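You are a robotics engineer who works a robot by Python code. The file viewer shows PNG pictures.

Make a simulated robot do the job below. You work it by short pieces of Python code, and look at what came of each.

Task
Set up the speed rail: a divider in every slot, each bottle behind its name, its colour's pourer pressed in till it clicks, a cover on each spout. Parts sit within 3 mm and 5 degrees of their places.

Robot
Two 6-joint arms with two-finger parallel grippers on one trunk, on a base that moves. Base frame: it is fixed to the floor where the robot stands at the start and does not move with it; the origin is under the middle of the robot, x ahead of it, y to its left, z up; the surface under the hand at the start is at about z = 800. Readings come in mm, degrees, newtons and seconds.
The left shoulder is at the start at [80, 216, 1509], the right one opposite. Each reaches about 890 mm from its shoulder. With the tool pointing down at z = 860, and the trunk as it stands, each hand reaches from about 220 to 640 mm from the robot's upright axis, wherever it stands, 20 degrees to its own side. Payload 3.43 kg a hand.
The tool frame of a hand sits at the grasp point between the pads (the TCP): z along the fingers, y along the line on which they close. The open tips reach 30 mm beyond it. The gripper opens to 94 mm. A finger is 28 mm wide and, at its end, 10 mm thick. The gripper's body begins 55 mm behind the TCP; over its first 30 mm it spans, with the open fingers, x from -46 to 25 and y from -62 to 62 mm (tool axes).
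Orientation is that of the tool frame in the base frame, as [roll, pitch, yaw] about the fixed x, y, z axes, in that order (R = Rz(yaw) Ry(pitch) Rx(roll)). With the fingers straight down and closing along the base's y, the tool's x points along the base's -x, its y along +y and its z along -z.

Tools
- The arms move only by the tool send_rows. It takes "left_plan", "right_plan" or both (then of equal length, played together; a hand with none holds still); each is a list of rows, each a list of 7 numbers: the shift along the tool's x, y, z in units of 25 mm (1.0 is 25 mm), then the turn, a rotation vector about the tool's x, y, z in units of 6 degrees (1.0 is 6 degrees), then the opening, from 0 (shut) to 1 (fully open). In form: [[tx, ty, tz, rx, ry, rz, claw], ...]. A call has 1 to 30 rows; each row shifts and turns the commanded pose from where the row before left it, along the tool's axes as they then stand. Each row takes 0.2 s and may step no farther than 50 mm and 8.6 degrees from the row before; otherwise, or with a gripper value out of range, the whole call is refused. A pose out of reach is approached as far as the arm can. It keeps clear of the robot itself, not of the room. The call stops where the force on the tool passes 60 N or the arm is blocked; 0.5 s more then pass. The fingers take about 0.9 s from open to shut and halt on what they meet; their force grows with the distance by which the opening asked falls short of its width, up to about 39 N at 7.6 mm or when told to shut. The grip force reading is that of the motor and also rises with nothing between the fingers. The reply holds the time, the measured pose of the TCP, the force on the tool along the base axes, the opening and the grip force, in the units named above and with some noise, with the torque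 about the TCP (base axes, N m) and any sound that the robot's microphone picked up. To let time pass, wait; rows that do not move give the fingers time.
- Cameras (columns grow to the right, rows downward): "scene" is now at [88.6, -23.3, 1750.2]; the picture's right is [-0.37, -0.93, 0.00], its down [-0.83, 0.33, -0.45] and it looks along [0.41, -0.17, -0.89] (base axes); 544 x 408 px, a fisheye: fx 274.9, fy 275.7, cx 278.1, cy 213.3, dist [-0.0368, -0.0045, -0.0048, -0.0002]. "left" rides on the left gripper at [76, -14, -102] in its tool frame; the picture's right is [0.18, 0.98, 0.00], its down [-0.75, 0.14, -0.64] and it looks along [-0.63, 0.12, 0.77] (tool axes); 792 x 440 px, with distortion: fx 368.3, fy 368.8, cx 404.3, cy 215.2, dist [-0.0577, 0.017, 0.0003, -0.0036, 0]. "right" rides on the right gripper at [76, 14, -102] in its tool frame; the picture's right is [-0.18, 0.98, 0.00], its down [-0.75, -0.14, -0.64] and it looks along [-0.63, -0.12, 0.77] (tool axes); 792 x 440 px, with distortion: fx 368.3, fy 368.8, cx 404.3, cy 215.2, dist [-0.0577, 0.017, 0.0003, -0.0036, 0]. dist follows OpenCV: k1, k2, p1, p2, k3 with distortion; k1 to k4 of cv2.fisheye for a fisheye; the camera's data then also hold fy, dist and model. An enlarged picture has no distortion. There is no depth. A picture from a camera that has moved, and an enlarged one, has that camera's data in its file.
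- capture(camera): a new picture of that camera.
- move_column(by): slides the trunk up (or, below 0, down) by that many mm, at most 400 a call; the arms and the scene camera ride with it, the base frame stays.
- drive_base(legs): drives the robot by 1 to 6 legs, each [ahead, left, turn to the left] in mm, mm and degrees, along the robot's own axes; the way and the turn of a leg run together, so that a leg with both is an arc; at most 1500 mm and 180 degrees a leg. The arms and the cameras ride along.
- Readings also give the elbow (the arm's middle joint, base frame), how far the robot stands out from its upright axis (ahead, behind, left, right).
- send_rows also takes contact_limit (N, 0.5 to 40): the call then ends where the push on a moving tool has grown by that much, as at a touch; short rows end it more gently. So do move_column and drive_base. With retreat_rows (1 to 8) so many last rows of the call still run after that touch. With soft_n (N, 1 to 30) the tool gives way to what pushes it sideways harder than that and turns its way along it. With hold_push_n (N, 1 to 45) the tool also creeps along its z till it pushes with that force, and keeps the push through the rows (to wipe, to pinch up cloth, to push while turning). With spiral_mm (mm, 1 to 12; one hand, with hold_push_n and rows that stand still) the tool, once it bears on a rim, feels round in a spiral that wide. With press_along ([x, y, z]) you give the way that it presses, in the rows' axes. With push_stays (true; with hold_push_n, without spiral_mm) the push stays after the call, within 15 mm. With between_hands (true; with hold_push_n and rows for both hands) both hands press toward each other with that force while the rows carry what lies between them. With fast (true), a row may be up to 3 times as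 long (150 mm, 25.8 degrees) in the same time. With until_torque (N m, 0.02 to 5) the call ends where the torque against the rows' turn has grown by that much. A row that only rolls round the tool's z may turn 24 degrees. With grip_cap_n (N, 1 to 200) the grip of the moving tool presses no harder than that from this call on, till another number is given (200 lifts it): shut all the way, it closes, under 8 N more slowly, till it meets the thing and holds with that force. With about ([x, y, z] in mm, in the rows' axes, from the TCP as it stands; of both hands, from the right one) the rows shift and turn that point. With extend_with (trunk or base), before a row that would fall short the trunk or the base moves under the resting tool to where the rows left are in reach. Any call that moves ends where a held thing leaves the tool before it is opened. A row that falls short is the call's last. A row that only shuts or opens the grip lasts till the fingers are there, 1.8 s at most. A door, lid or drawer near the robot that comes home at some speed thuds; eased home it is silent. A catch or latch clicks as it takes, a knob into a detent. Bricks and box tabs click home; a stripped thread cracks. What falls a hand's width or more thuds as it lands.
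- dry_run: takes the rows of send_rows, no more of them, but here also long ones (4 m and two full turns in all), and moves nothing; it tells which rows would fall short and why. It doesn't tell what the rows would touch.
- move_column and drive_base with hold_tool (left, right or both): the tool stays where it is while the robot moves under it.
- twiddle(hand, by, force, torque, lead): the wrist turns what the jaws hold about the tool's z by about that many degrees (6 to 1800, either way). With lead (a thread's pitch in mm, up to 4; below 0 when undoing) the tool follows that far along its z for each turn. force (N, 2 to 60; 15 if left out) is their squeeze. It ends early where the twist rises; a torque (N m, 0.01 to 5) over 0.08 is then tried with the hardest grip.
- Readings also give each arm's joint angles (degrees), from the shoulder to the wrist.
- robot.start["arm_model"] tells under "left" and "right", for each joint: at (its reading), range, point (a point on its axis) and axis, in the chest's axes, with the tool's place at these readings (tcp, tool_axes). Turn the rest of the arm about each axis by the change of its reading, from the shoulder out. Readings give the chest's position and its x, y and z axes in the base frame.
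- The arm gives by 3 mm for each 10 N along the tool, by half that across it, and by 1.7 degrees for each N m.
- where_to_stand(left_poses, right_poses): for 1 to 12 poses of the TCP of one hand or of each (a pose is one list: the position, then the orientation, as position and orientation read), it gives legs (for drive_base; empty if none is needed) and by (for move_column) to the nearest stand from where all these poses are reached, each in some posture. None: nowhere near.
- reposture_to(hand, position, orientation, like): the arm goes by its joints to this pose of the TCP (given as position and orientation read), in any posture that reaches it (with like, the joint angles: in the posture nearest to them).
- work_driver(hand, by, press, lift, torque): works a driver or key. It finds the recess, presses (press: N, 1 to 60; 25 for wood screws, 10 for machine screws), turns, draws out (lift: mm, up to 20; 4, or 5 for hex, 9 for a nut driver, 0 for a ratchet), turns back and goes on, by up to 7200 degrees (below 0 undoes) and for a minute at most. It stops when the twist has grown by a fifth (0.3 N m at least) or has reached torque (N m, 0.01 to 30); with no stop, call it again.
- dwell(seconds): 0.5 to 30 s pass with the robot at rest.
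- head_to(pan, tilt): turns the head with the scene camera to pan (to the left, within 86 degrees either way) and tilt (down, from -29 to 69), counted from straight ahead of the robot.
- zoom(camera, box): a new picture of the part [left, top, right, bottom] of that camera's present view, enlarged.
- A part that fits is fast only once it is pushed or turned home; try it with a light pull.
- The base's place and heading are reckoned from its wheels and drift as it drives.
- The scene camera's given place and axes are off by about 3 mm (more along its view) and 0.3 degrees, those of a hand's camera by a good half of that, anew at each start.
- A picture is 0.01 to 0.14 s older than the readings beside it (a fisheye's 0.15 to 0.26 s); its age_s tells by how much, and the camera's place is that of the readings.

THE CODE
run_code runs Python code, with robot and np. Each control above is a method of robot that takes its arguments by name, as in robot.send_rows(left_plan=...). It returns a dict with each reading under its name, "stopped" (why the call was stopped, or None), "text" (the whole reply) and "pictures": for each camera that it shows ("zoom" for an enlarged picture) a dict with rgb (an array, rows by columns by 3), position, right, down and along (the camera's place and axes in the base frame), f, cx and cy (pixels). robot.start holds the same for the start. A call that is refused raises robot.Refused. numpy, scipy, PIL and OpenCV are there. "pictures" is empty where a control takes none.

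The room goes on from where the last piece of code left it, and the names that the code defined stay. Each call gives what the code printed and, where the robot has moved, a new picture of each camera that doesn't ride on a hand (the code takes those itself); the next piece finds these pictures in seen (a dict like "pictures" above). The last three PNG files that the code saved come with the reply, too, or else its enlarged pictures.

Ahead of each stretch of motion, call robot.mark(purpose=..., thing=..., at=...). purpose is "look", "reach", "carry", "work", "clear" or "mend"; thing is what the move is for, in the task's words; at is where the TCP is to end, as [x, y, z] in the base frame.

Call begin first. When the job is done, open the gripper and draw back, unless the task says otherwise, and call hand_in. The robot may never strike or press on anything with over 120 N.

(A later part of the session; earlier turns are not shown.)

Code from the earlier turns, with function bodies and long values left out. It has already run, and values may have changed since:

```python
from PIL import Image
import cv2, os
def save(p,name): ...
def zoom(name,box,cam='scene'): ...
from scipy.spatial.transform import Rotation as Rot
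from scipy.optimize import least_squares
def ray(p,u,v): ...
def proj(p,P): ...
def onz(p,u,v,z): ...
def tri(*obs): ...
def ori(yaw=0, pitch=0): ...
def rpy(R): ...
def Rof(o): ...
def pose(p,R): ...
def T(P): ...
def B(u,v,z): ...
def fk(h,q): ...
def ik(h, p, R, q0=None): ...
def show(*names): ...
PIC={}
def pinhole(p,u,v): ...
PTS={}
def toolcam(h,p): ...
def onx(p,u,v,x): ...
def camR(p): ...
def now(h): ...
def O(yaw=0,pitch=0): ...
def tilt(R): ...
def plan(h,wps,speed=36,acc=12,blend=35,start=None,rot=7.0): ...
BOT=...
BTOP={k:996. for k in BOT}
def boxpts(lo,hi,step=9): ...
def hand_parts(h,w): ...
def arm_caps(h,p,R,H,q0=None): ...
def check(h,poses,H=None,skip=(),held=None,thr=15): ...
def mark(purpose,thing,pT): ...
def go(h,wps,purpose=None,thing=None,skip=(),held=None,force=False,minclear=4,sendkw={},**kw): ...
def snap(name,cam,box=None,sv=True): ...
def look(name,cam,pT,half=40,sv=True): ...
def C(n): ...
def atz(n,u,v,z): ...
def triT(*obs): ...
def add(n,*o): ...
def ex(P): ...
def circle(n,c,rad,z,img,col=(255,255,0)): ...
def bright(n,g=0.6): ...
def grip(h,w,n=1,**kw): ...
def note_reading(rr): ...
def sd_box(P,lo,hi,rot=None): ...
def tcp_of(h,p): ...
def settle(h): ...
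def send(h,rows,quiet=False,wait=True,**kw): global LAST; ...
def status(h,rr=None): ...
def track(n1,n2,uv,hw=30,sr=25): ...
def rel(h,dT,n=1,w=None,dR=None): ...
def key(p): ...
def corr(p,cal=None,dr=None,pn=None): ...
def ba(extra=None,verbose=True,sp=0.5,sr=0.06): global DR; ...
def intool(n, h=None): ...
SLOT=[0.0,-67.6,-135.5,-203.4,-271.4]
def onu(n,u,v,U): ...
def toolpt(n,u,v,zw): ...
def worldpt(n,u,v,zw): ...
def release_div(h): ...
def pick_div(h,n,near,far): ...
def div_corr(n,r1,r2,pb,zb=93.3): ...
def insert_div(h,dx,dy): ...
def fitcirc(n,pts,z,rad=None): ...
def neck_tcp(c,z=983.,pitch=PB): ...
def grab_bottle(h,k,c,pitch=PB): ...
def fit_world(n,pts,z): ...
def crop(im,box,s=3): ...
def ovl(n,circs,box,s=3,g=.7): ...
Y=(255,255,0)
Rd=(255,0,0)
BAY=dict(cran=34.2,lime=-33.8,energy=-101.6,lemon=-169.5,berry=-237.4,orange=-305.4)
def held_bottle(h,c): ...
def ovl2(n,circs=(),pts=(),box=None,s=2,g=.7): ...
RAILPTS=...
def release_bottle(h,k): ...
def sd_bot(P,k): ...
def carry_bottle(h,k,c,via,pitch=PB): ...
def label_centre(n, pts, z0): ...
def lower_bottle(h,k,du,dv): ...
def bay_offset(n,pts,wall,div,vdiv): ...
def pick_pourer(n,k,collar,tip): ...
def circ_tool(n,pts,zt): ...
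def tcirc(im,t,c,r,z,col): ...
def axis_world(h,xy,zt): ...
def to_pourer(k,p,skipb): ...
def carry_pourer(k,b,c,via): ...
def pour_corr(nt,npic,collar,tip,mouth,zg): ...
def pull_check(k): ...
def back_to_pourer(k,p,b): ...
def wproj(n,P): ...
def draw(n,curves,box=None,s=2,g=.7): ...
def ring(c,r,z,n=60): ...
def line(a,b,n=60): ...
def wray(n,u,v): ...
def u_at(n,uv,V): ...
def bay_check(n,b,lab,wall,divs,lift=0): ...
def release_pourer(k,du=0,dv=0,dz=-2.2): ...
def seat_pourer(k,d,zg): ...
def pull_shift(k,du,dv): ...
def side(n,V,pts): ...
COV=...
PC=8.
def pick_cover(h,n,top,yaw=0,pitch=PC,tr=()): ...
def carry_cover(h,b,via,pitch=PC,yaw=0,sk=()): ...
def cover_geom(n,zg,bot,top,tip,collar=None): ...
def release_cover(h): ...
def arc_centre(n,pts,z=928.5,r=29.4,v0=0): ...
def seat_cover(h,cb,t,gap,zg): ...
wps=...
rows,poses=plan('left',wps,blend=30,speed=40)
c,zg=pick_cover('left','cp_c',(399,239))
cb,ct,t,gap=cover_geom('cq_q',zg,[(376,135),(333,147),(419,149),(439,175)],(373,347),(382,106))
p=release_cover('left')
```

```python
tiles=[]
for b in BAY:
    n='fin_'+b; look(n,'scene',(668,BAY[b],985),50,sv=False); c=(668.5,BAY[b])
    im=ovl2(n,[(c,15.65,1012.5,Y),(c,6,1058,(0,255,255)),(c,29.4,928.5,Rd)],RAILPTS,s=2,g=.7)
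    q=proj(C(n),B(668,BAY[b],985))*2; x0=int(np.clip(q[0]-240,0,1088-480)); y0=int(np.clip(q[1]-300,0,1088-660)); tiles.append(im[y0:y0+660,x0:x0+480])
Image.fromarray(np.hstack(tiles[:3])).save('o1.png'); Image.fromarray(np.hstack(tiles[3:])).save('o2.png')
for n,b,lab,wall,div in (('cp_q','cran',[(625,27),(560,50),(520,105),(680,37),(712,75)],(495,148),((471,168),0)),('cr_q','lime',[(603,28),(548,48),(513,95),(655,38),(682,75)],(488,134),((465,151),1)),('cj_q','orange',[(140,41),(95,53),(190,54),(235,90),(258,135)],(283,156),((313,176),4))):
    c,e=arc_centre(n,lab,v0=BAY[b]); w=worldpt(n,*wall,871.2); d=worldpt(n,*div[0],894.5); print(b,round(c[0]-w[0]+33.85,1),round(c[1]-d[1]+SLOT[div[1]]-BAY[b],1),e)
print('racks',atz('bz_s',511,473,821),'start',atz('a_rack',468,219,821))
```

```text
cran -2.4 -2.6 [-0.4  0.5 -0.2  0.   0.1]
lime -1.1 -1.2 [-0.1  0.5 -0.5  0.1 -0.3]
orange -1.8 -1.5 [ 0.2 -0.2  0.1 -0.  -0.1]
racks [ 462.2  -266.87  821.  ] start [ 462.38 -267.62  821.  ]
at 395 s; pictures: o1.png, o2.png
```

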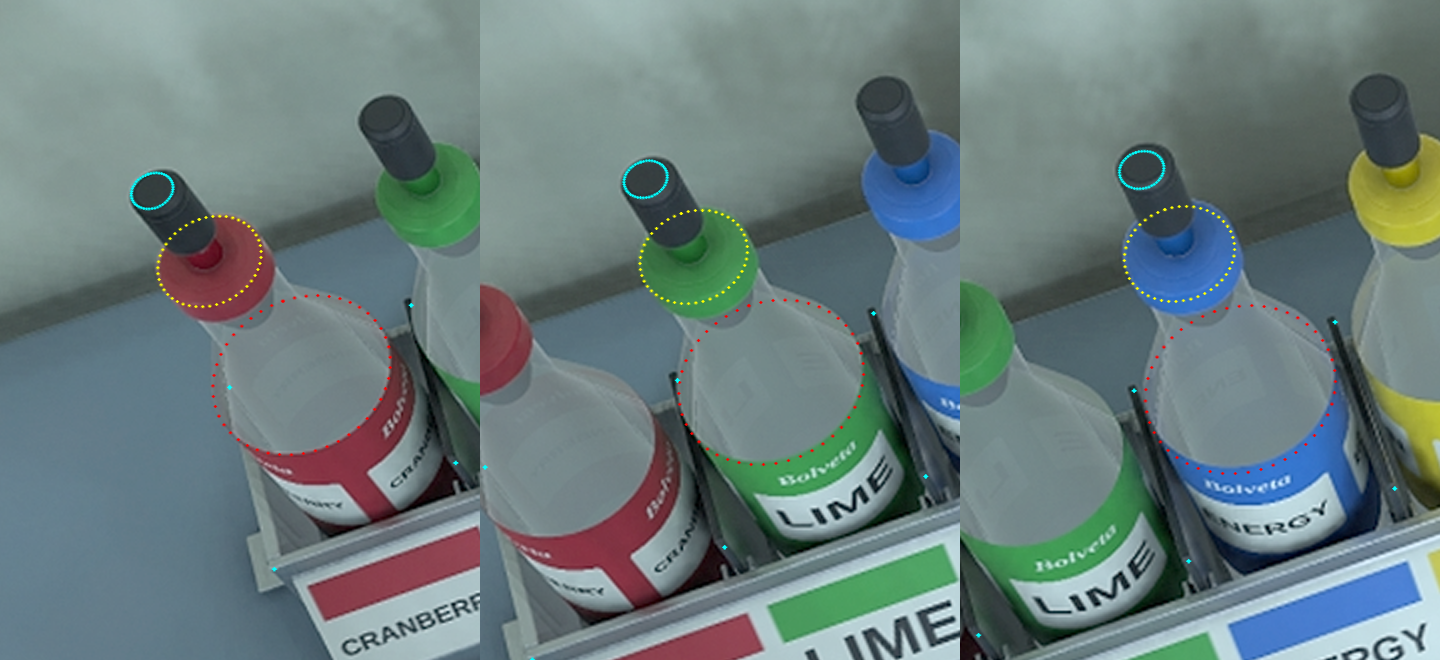

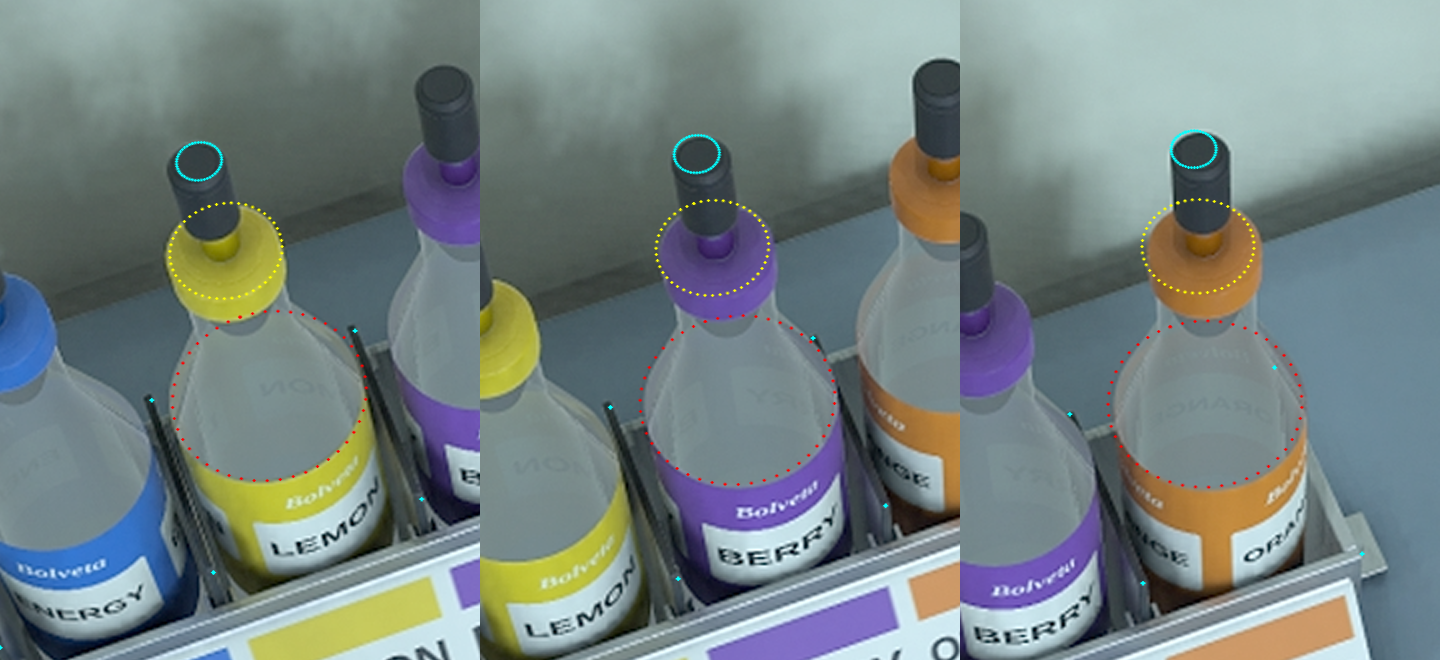

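```python
def collar_fit(n,b,prj,skipdir):
    rgb=PIC[n]['rgb']; hsv=cv2.cvtColor(rgb,cv2.COLOR_RGB2HSV).astype(float); c0=np.array([668.5,BAY[b]])
    model=lambda c,r=15.65: prj(np.vstack([ring(c,r,1001.7,90),ring(c,r,1012.5,90)]))
    m0=np.zeros(rgb.shape[:2],np.uint8); cv2.fillConvexPoly(m0,cv2.convexHull(model(c0,20).astype(np.int32)),1)
    s=hsv[...,1]; lab=cv2.cvtColor(rgb,cv2.COLOR_RGB2LAB).astype(float)[...,1:]
    inner=np.zeros_like(m0); cv2.fillConvexPoly(inner,cv2.convexHull(model(c0,12).astype(np.int32)),1)
    col=np.median(lab[(inner>0)&(s>100)],0); bg=np.array([123.,128.]); w=((lab-bg)@(col-bg))/((col-bg)@(col-bg))
    W=cv2.resize(w.astype(np.float32),None,fx=4,fy=4,interpolation=cv2.INTER_LINEAR); M=(W>.5)&(cv2.resize(m0,None,fx=4,fy=4,interpolation=cv2.INTER_NEAREST)>0)
    nl,L,st,_=cv2.connectedComponentsWithStats(M.astype(np.uint8)); M=L==1+st[1:,4].argmax(); P=(np.argwhere(M)[:,::-1]+.5)/4-.5
    up=prj(np.array([[*c0,1050]]))[0]-prj(np.array([[*c0,1010]]))[0]; up/=np.linalg.norm(up)
    D=np.array([[np.cos(t),np.sin(t)] for t in np.radians(np.arange(0,360,6))]); D=D[D@up<skipdir]; hobs=(P@D.T).max(0)
    r=least_squares(lambda x:(model(c0+x[:2])@D.T).max(0)+x[2]-hobs,[0,0,0],loss='soft_l1',f_scale=.5); return r.x,np.abs(r.fun).mean()
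for b in BAY:
    n='fin_'+b; x,e=collar_fit(n,b,lambda P:np.atleast_2d(proj(C(n),np.array([B(*q) for q in P]))),.6); print('scene',b,x.round(2),round(e,2))
for n,bs,wall,div in (('cn_q',['cran','lime'],(262,97),((282,127),0)),('cp_q',['cran','lime','energy'],(495,148),((276,129),1)),('cr_q',['lime','energy','lemon'],(488,134),((294,118),2)),('cj_q',['lemon','berry','orange'],(283,156),((508,140),3)),('cl_q',['orange','berry'],(530,108),((508,135),4))):
    w=worldpt(n,*wall,871.2); d=worldpt(n,*div[0],894.5); fo=np.array([w[0]-702.35,d[1]-SLOT[div[1]]])
    print(n,fo.round(1),[(b,(collar_fit(n,b,lambda P:wproj(n,P),.6)[0][:2]-fo).round(1).tolist()) for b in bs])
```

```text
scene cran [ 0.1  -0.25  0.19] 0.14
scene lime [ 0.75 -0.29  0.34] 0.15
scene energy [ 1.52 -0.36  0.43] 0.07
scene lemon [-0.56  0.89  0.57] 0.14
scene berry [-2.24 -0.81  0.51] 0.11
scene orange [-1.94 -1.29  0.19] 0.18
cn_q [ 2.2 -0.6] [('cran', [-1.9, -0.5]), ('lime', [-1.4, -0.7])]
cp_q [ 0.5 -0.4] [('cran', [-2.2, -0.5]), ('lime', [-1.8, -0.5]), ('energy', [-0.9, -0.3])]
cr_q [0.6 0.5] [('lime', [-1.0, -1.4]), ('energy', [0.1, -1.5]), ('lemon', [-2.1, -0.2])]
cj_q [ 1.4 -0.4] [('lemon', [-1.8, 0.5]), ('berry', [-2.8, -1.0]), ('orange', [-2.2, -1.5])]
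cl_q [ 0.  -0.9] [('orange', [-2.8, -0.5]), ('berry', [-3.3, -0.5])]
at 395 s; pictures: none, as the robot has not moved
```

```python
snap('cs_R','right'); look('cs_a','right',(665,-280,900),70)
```

```text
at 395 s; pictures: cs_R.png, cs_a.png
```

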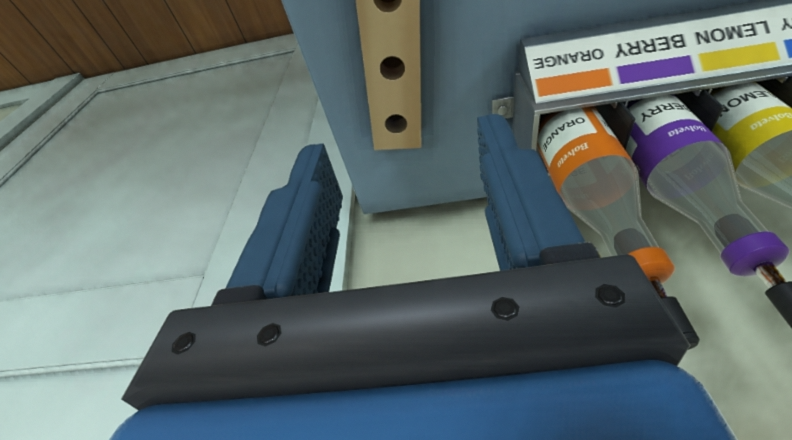

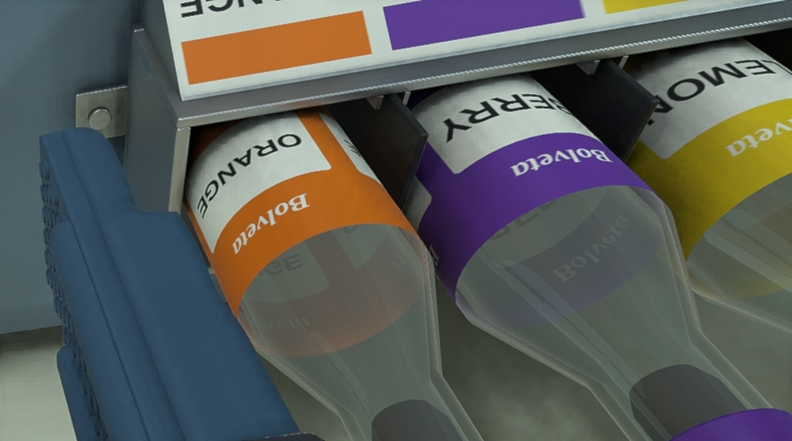

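```python
n='cs_a'
print('marks',[(worldpt(n,*q,855.8)-np.array(P)).round(1).tolist() for q,P in (((189,84),T(PTS['orTR'])),((371,53),T(PTS['orTL'])),((391,50),T(PTS['puTR'])))])
print('front inner',[worldpt(n,*q,871.2).round(1).tolist() for q in [(191,126),(300,109),(450,85),(600,60),(750,36)]],'outer corner',worldpt(n,177,124,871.2),'dividers',worldpt(n,424,135,894.5),worldpt(n,656,99,894.5))
def tang(q,c):
    o,d=wray(n,*q); d2=d[:2]/np.linalg.norm(d[:2]); return np.array([-d2[1],d2[0]])@(np.array(c)-o[:2])
for b,fr,bk,arc in (('berry',[(532,76),(595,136),(655,195)],[(420,236),(452,294)],[(620,185),(560,194),(505,225),(468,263),(645,189)]),('orange',[(327,111),(370,170),(412,228)],[(195,231),(233,308)],[(375,224),(320,234),(275,261),(245,296),(405,228)])):
    def f(x):
        P=np.array([worldpt(n,*q,x[3])[:2] for q in arc])
        return np.r_[[abs(tang(q,x[:2]))-x[2] for q in fr+bk],np.linalg.norm(P-x[:2],axis=1)-x[2],(x[2]-29.4)*1.0,(x[3]-928.5)*.15]
    s=least_squares(f,[667,BAY[b],29.4,928.5]); print(b,s.x,s.fun.round(1))
    Image.fromarray(draw(n,[(ring(s.x[:2],s.x[2],s.x[3]),Y),(line((634.6,-338,871.2),(634.6,-150,871.2)),Rd)],[100,0,792,380],2)).save('o_'+b+'.png')
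```

```text
marks [[-1.1, -1.1, 0.0], [-1.2, -1.5, -0.1], [-1.1, -1.4, 0.0]]
front inner [[632.7, -339.6, 871.2], [633.1, -303.4, 871.2], [633.5, -255.1, 871.2], [633.4, -208.7, 871.2], [633.7, -163.7, 871.2]] outer corner [ 630.94 -344.45  871.2 ] dividers [ 634.24 -273.34  894.5 ] [ 634.68 -204.96  894.5 ]
berry [ 667.77 -236.09   28.6   924.45] [ 0.4  0.3 -0.2 -1.5  0.8 -0.7  0.4  0.   0.3 -0.5 -0.8 -0.6]
orange [ 667.41 -306.39   29.17  927.23] [-0.3 -0.1 -0.   0.5 -0.5 -0.   0.2 -0.3  0.   0.3 -0.2 -0.2]
at 395 s; pictures: o_berry.png, o_orange.png
```

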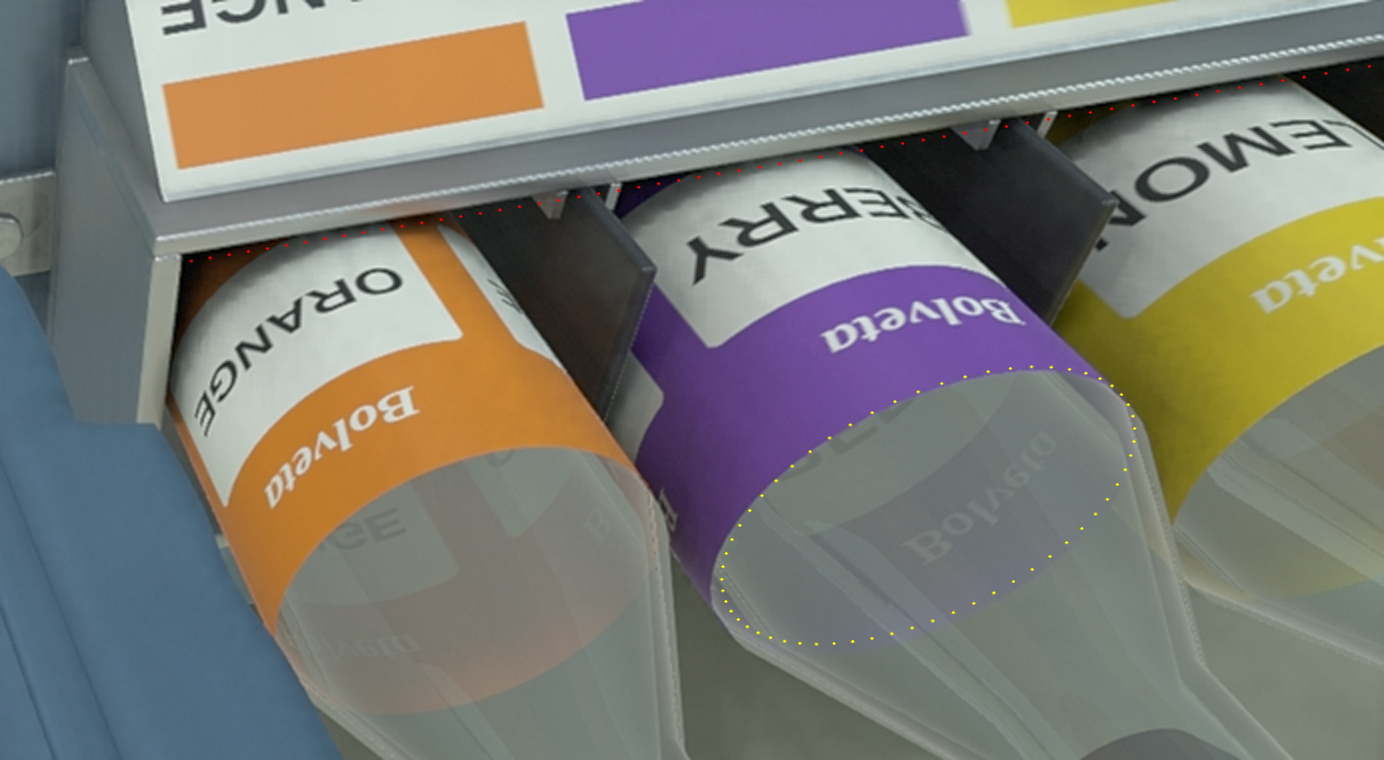

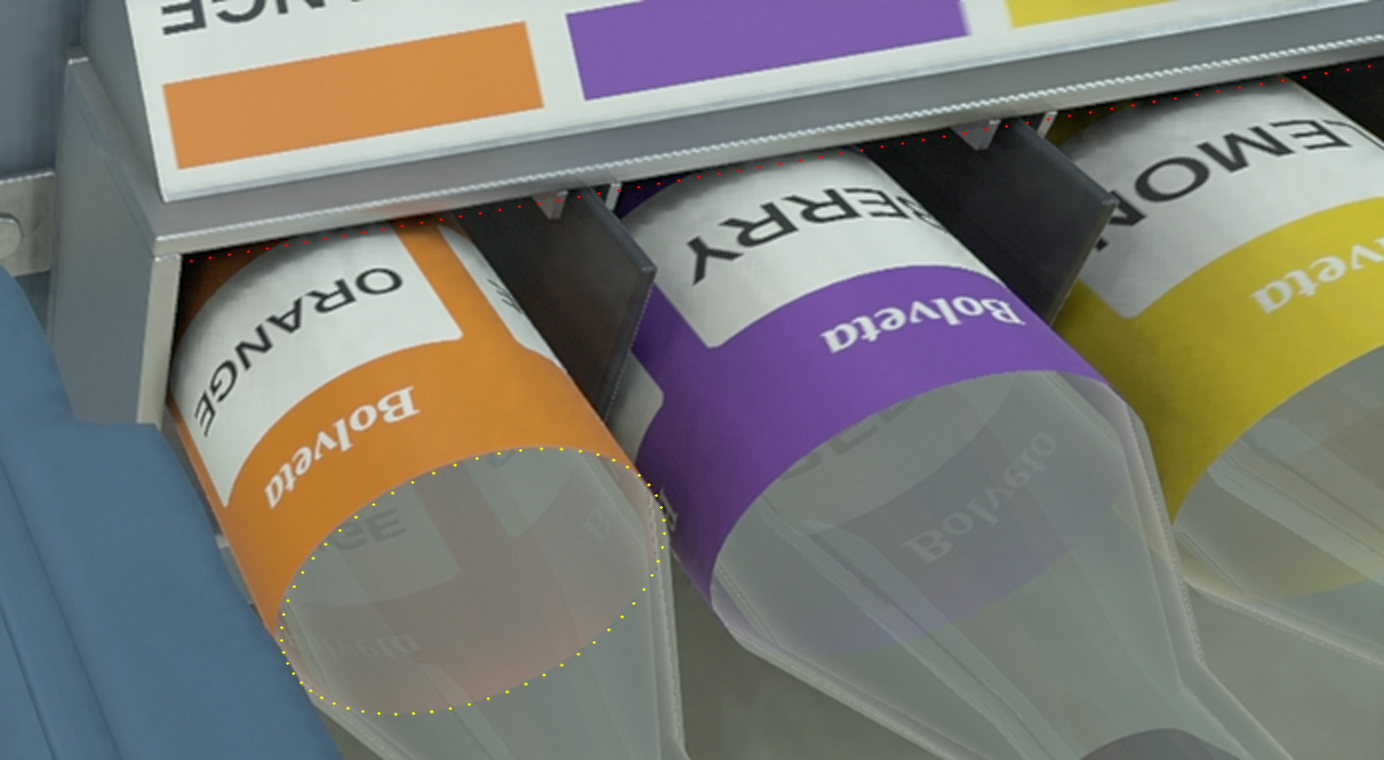

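```python
n='cs_a'; o0,_=wray(n,400,200)
ref=[((189,84),T(PTS['orTR'])),((371,53),T(PTS['orTL'])),((391,50),T(PTS['puTR'])),((191,126),(634.4,-338.4,871.2)),((177.5,124),(631.3,-342.8,871.2)),((424,135),(635.7,-271.4,894.5)),((656,99),(635.7,-203.4,894.5)),((135,29),(631.2,-342.8,807))]
lin=[(300,109),(450,85),(600,60),(750,36)]
def rays(x,q): _,d=wray(n,*q); return o0+x[:3],Rot.from_rotvec(np.radians(x[3:6])).apply(d)
def hit(x,q,z): o,d=rays(x,q); return (o+d*(z-o[2])/d[2])[:2]
def f(x): return np.r_[np.concatenate([(hit(x,q,P[2])-np.array(P[:2]))/(.5 if P[2]>820 else 1.5) for q,P in ref]),[(hit(x,q,871.2)[0]-634.5)/.4 for q in lin],x[:3]/1.0,x[3:6]/.2]
s=least_squares(f,np.zeros(6)); X=s.x; print(X,s.fun.round(1))
for b,fr,bk,arc,v0 in (('berry',[(532,76),(595,136),(655,195)],[(447,287),(455,300)],[(620,185),(560,194),(505,225),(468,263),(645,189)],-238.1),('orange',[(327,111),(370,170),(412,228)],[(195,231),(233,308)],[(375,224),(320,234),(275,261),(245,296),(405,228)],-306.2)):
    def tg(q,c): o,d=rays(X,q); d2=d[:2]/np.linalg.norm(d[:2]); return abs(np.array([-d2[1],d2[0]])@(np.array(c)-o[:2]))
    def g(x): return np.r_[[(tg(q,x[:2])-x[2])/.4 for q in fr+bk],[(np.linalg.norm(hit(X,q,x[3])-x[:2])-x[2])/.4 for q in arc],(x[2]-29.4)/.25,(x[3]-928.5)/1.2,(x[1]-v0)/.6]
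    r=least_squares(g,[667,BAY[b],29.4,928.5]); print(b,r.x,'offset',round(r.x[0]-668.35,1),round(r.x[1]-BAY[b],1),r.fun.round(1))
```

```text
[ 0.31  0.33  0.35  0.   -0.11  0.07] [ 0.2  0.3 -0.3 -0.2 -0.   0.1 -1.   0.3  1.7 -0.4 -0.6 -0.8  0.1  0.4 -0.8  0.2 -0.5  0.2 -0.1  0.6  0.3  0.3  0.4  0.  -0.6  0.4]
berry [ 666.26 -237.83   28.99  928.21] offset -2.1 -0.4 [ 0.3 -0.  -1.1 -0.8 -0.1 -0.8  1.8 -0.2 -1.1 -0.6 -1.6 -0.2  0.5]
orange [ 667.6  -305.9    29.17  928.53] offset -0.8 -0.5 [-1.1 -0.7 -0.4  1.4 -1.2  0.4  0.7 -1.2 -0.8  1.4 -0.9  0.   0.5]
at 395 s; pictures: none, as the robot has not moved
```

```python
BOT['berry']=[666.3,-237.8]
rr=go('right',[((600,-250,1038),O(0,0),48),((625,-238,1036),),((666.3,-237.9,1034),O(0,0),48)],'mend','berry bottle',skip=(('finger','berry'),),blend=20,speed=34)
snap('ct_q','right',[300,0,500,200])
```

```text
rows 11 close: {} | ik err 0.0 q6 min -111.4 q4 83.0 114.0 q7 -16.0 12.0
right t 397.4 stop None | tcp(T) [ 666.5 -237.6 1033.9] (reply [ 667.8 -238.2 1032.2] ) rot [ 0.02 -0.08 -0.06] | F(T) [-0.5  0.1  0.1] M [-0.02 -0.01 -0.02] w 48.0 g 0.0 q [ -11.   23.    0.   83.    0. -106.   11.] H 1507.6
at 397 s; pictures: scene, ct_q.png
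```

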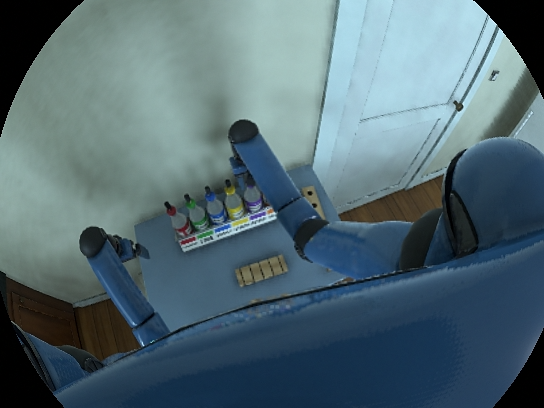

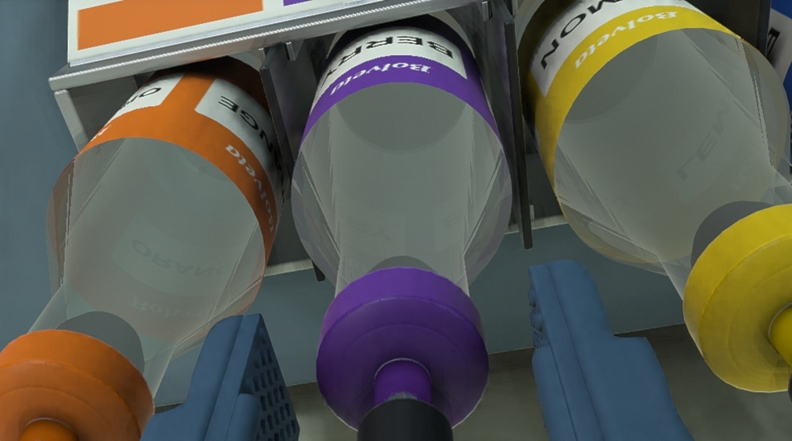

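```python
o=bay_check('ct_q','berry',[(402,82),(291,193),(513,185),(326,113),(477,114)],(548,217),[((528,248),3),((320,280),4)])
w=worldpt('ct_q',290,263,871.2); print('orange',arc_centre('ct_q',[(135,138),(85,150),(190,150),(235,182),(262,230)],v0=-306),'lemon',arc_centre('ct_q',[(690,28),(615,55),(568,110),(554,165),(745,42)],v0=-169),w)
cc=fitcirc('ct_q',[(316,368),(488,362),(402,297)],1012.5); p=T(now('right')[0]); print(cc-p[:2]); assert -3.5<o[0]<-1
mark('mend','berry bottle',(p[0]-o[0],p[1]-o[1],1035))
rr=send('right',rel('right',(0,cc[1]-p[1],0),1,w=40)+rel('right',(0,0,0),1,w=0),grip_cap_n=200)
rr=send('right',rel('right',(0,0,4.2))+rel('right',(0,0,0))+rel('right',(-o[0],-o[1],0))+rel('right',(0,0,0),2))
snap('cu_q','right',[300,0,500,200])
```

```text
label centre [ 666.92 -238.11] z by size 928.3 z expected 928.5
berry offset [-2.  -0.5] div errs [ 0.1 -0.4]
orange (array([ 666.95, -306.24]), array([-0.2,  0.2, -0.1,  0.2, -0. ])) lemon (array([ 667.8 , -168.79]), array([-0. ,  0.2,  0.1, -0.3, -0.2])) [ 702.65 -285.34  871.2 ]
circle [ 666.75 -238.15] r 15.87 res 0.0
[ 0.27 -0.58]
right t 398.5 stop None | tcp(T) [ 666.3 -237.4 1034. ] (reply [ 667.7 -238.1 1032.4] ) rot [ 0.03 -0.07 -0.07] | F(T) [-0.5 -0.9  0. ] M [ 0.04 -0.02  0.03] w 30.5 g 38.9 q [ -11.   23.    0.   83.    0. -106.   11.] H 1507.6
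right t 399.6 stop None | tcp(T) [ 668.5 -238.8 1037.4] (reply [ 669.6 -238.8 1037. ] ) rot [ 0.09 -0.06  0.03] | F(T) [ 0.4 -0.2 -3.8] M [ 0.01  0.01 -0.05] w 30.5 g 39.1 q [ -11.   23.    0.   83.    0. -106.   11.] H 1507.8
at 400 s; pictures: scene, cu_q.png
```

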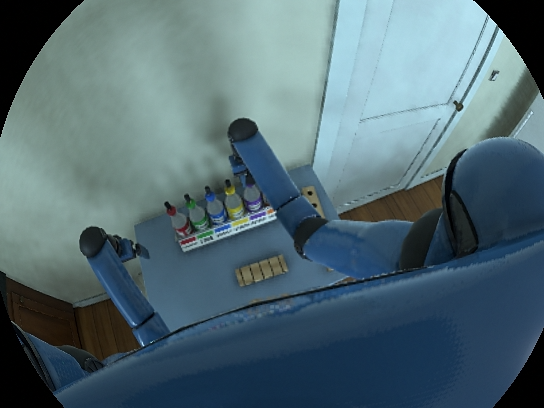

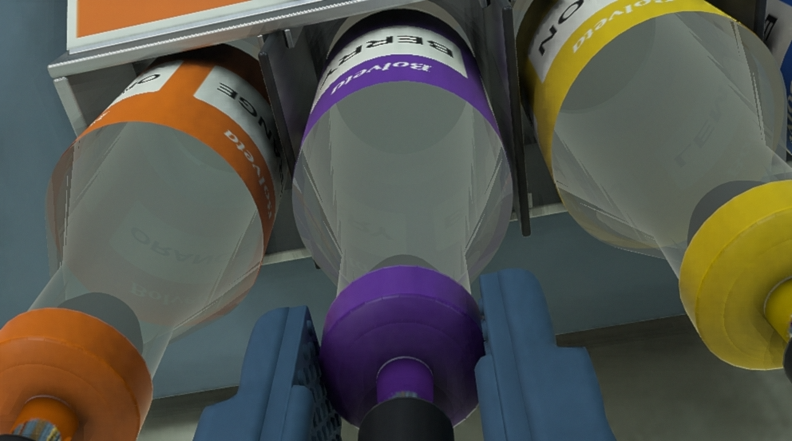

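```python
o=bay_check('cu_q','berry',[(403,81),(293,192),(514,184),(328,112),(478,113)],(548,206),[((526,235),3)],3); assert np.abs(o).max()<1.6
p=release_pourer('purple',0,0,-4.2)
snap('cv_q','right',[300,0,500,200])
rr=go('right',[((p[0]-55,p[1],1036),),((545,-400,1040),O(0,PC),94)],'clear','berry bottle',skip=(('finger','berry'),),blend=20,speed=36)
for b in BAY:
    n='fin_'+b; look(n,'scene',(668,BAY[b],985),50,sv=False); x,e=collar_fit(n,b,lambda P:np.atleast_2d(proj(C(n),np.array([B(*q) for q in P]))),.6); print('scene',b,x.round(2),round(e,2))
look('cv_s','scene',(668,-135,950),230); look('cv_w','scene',(560,-150,850),400)
```

```text
label centre [ 668.98 -238.82] z by size 930.6 z expected 931.5
berry offset [ 0.5 -0.5] div errs [-0.9]
 rows 9 close: {} | ik err 0.0 q6 min -109.9 q4 86.0 115.0 q7 -11.0 12.0
right t 402.7 stop None | tcp(T) [ 544.5 -401.3 1041.7] (reply [ 544.7 -402.2 1040.4] ) rot [ 0.07 -8.05  0.23] | F(T) [ 0.2 -0.4 -0.2] M [0.   0.01 0.02] w 94.0 g 0.1 q [  12.   -1.    0.  115.    2. -107.  -11.] H 1508.9
scene cran [ 0.22 -0.02  0.2 ] 0.14
scene lime [ 0.85 -0.02  0.34] 0.15
scene energy [ 1.58 -0.12  0.4 ] 0.09
scene lemon [-0.48  1.19  0.5 ] 0.12
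scene berry [ 0.29 -0.4   0.4 ] 0.11
scene orange [-1.78 -0.93  0.2 ] 0.21
at 403 s; pictures: scene, cv_q.png, cv_s.png, cv_w.png
```

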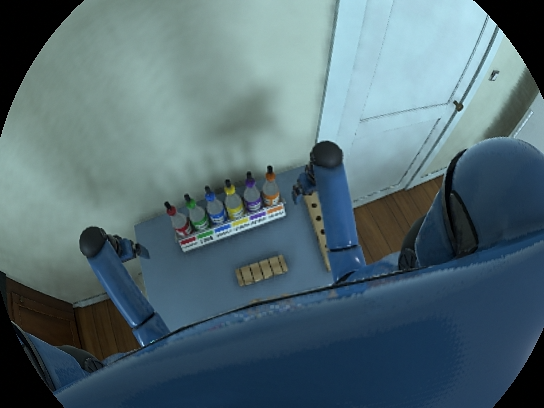

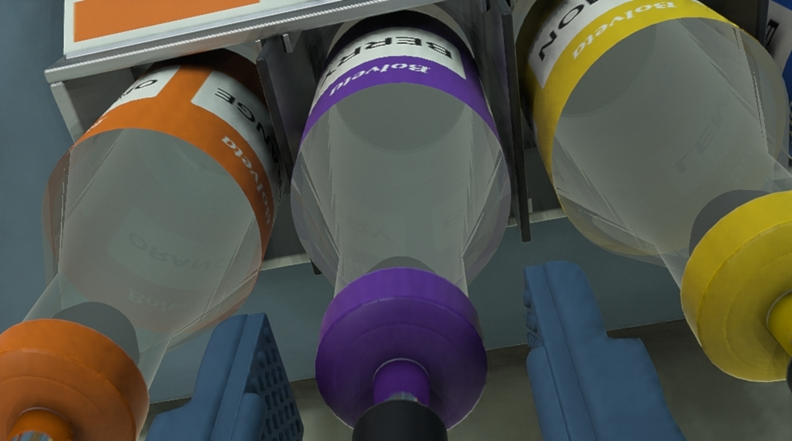

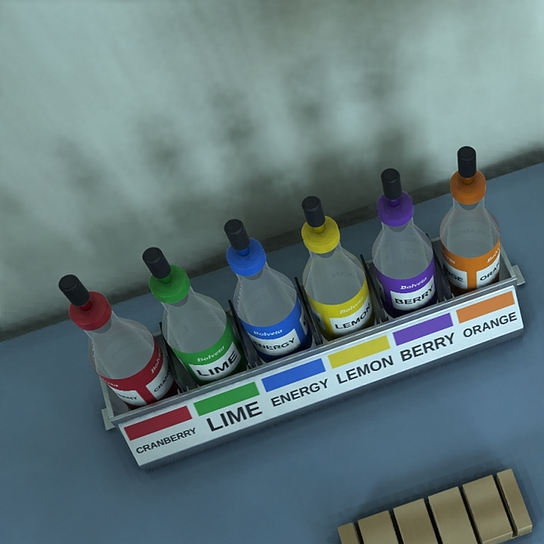

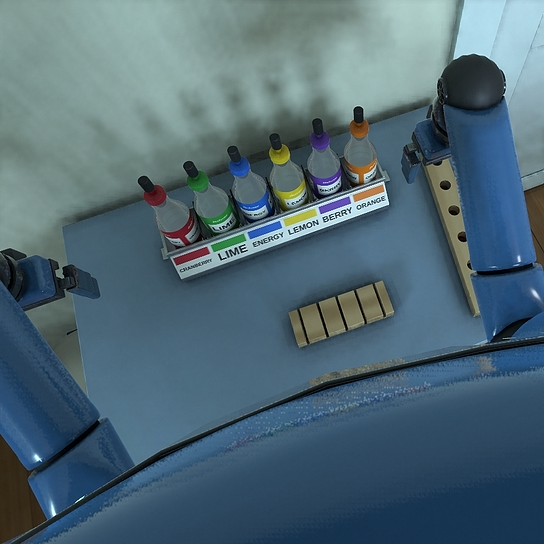

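Request:
hand_in()

```text
Handed in.
```

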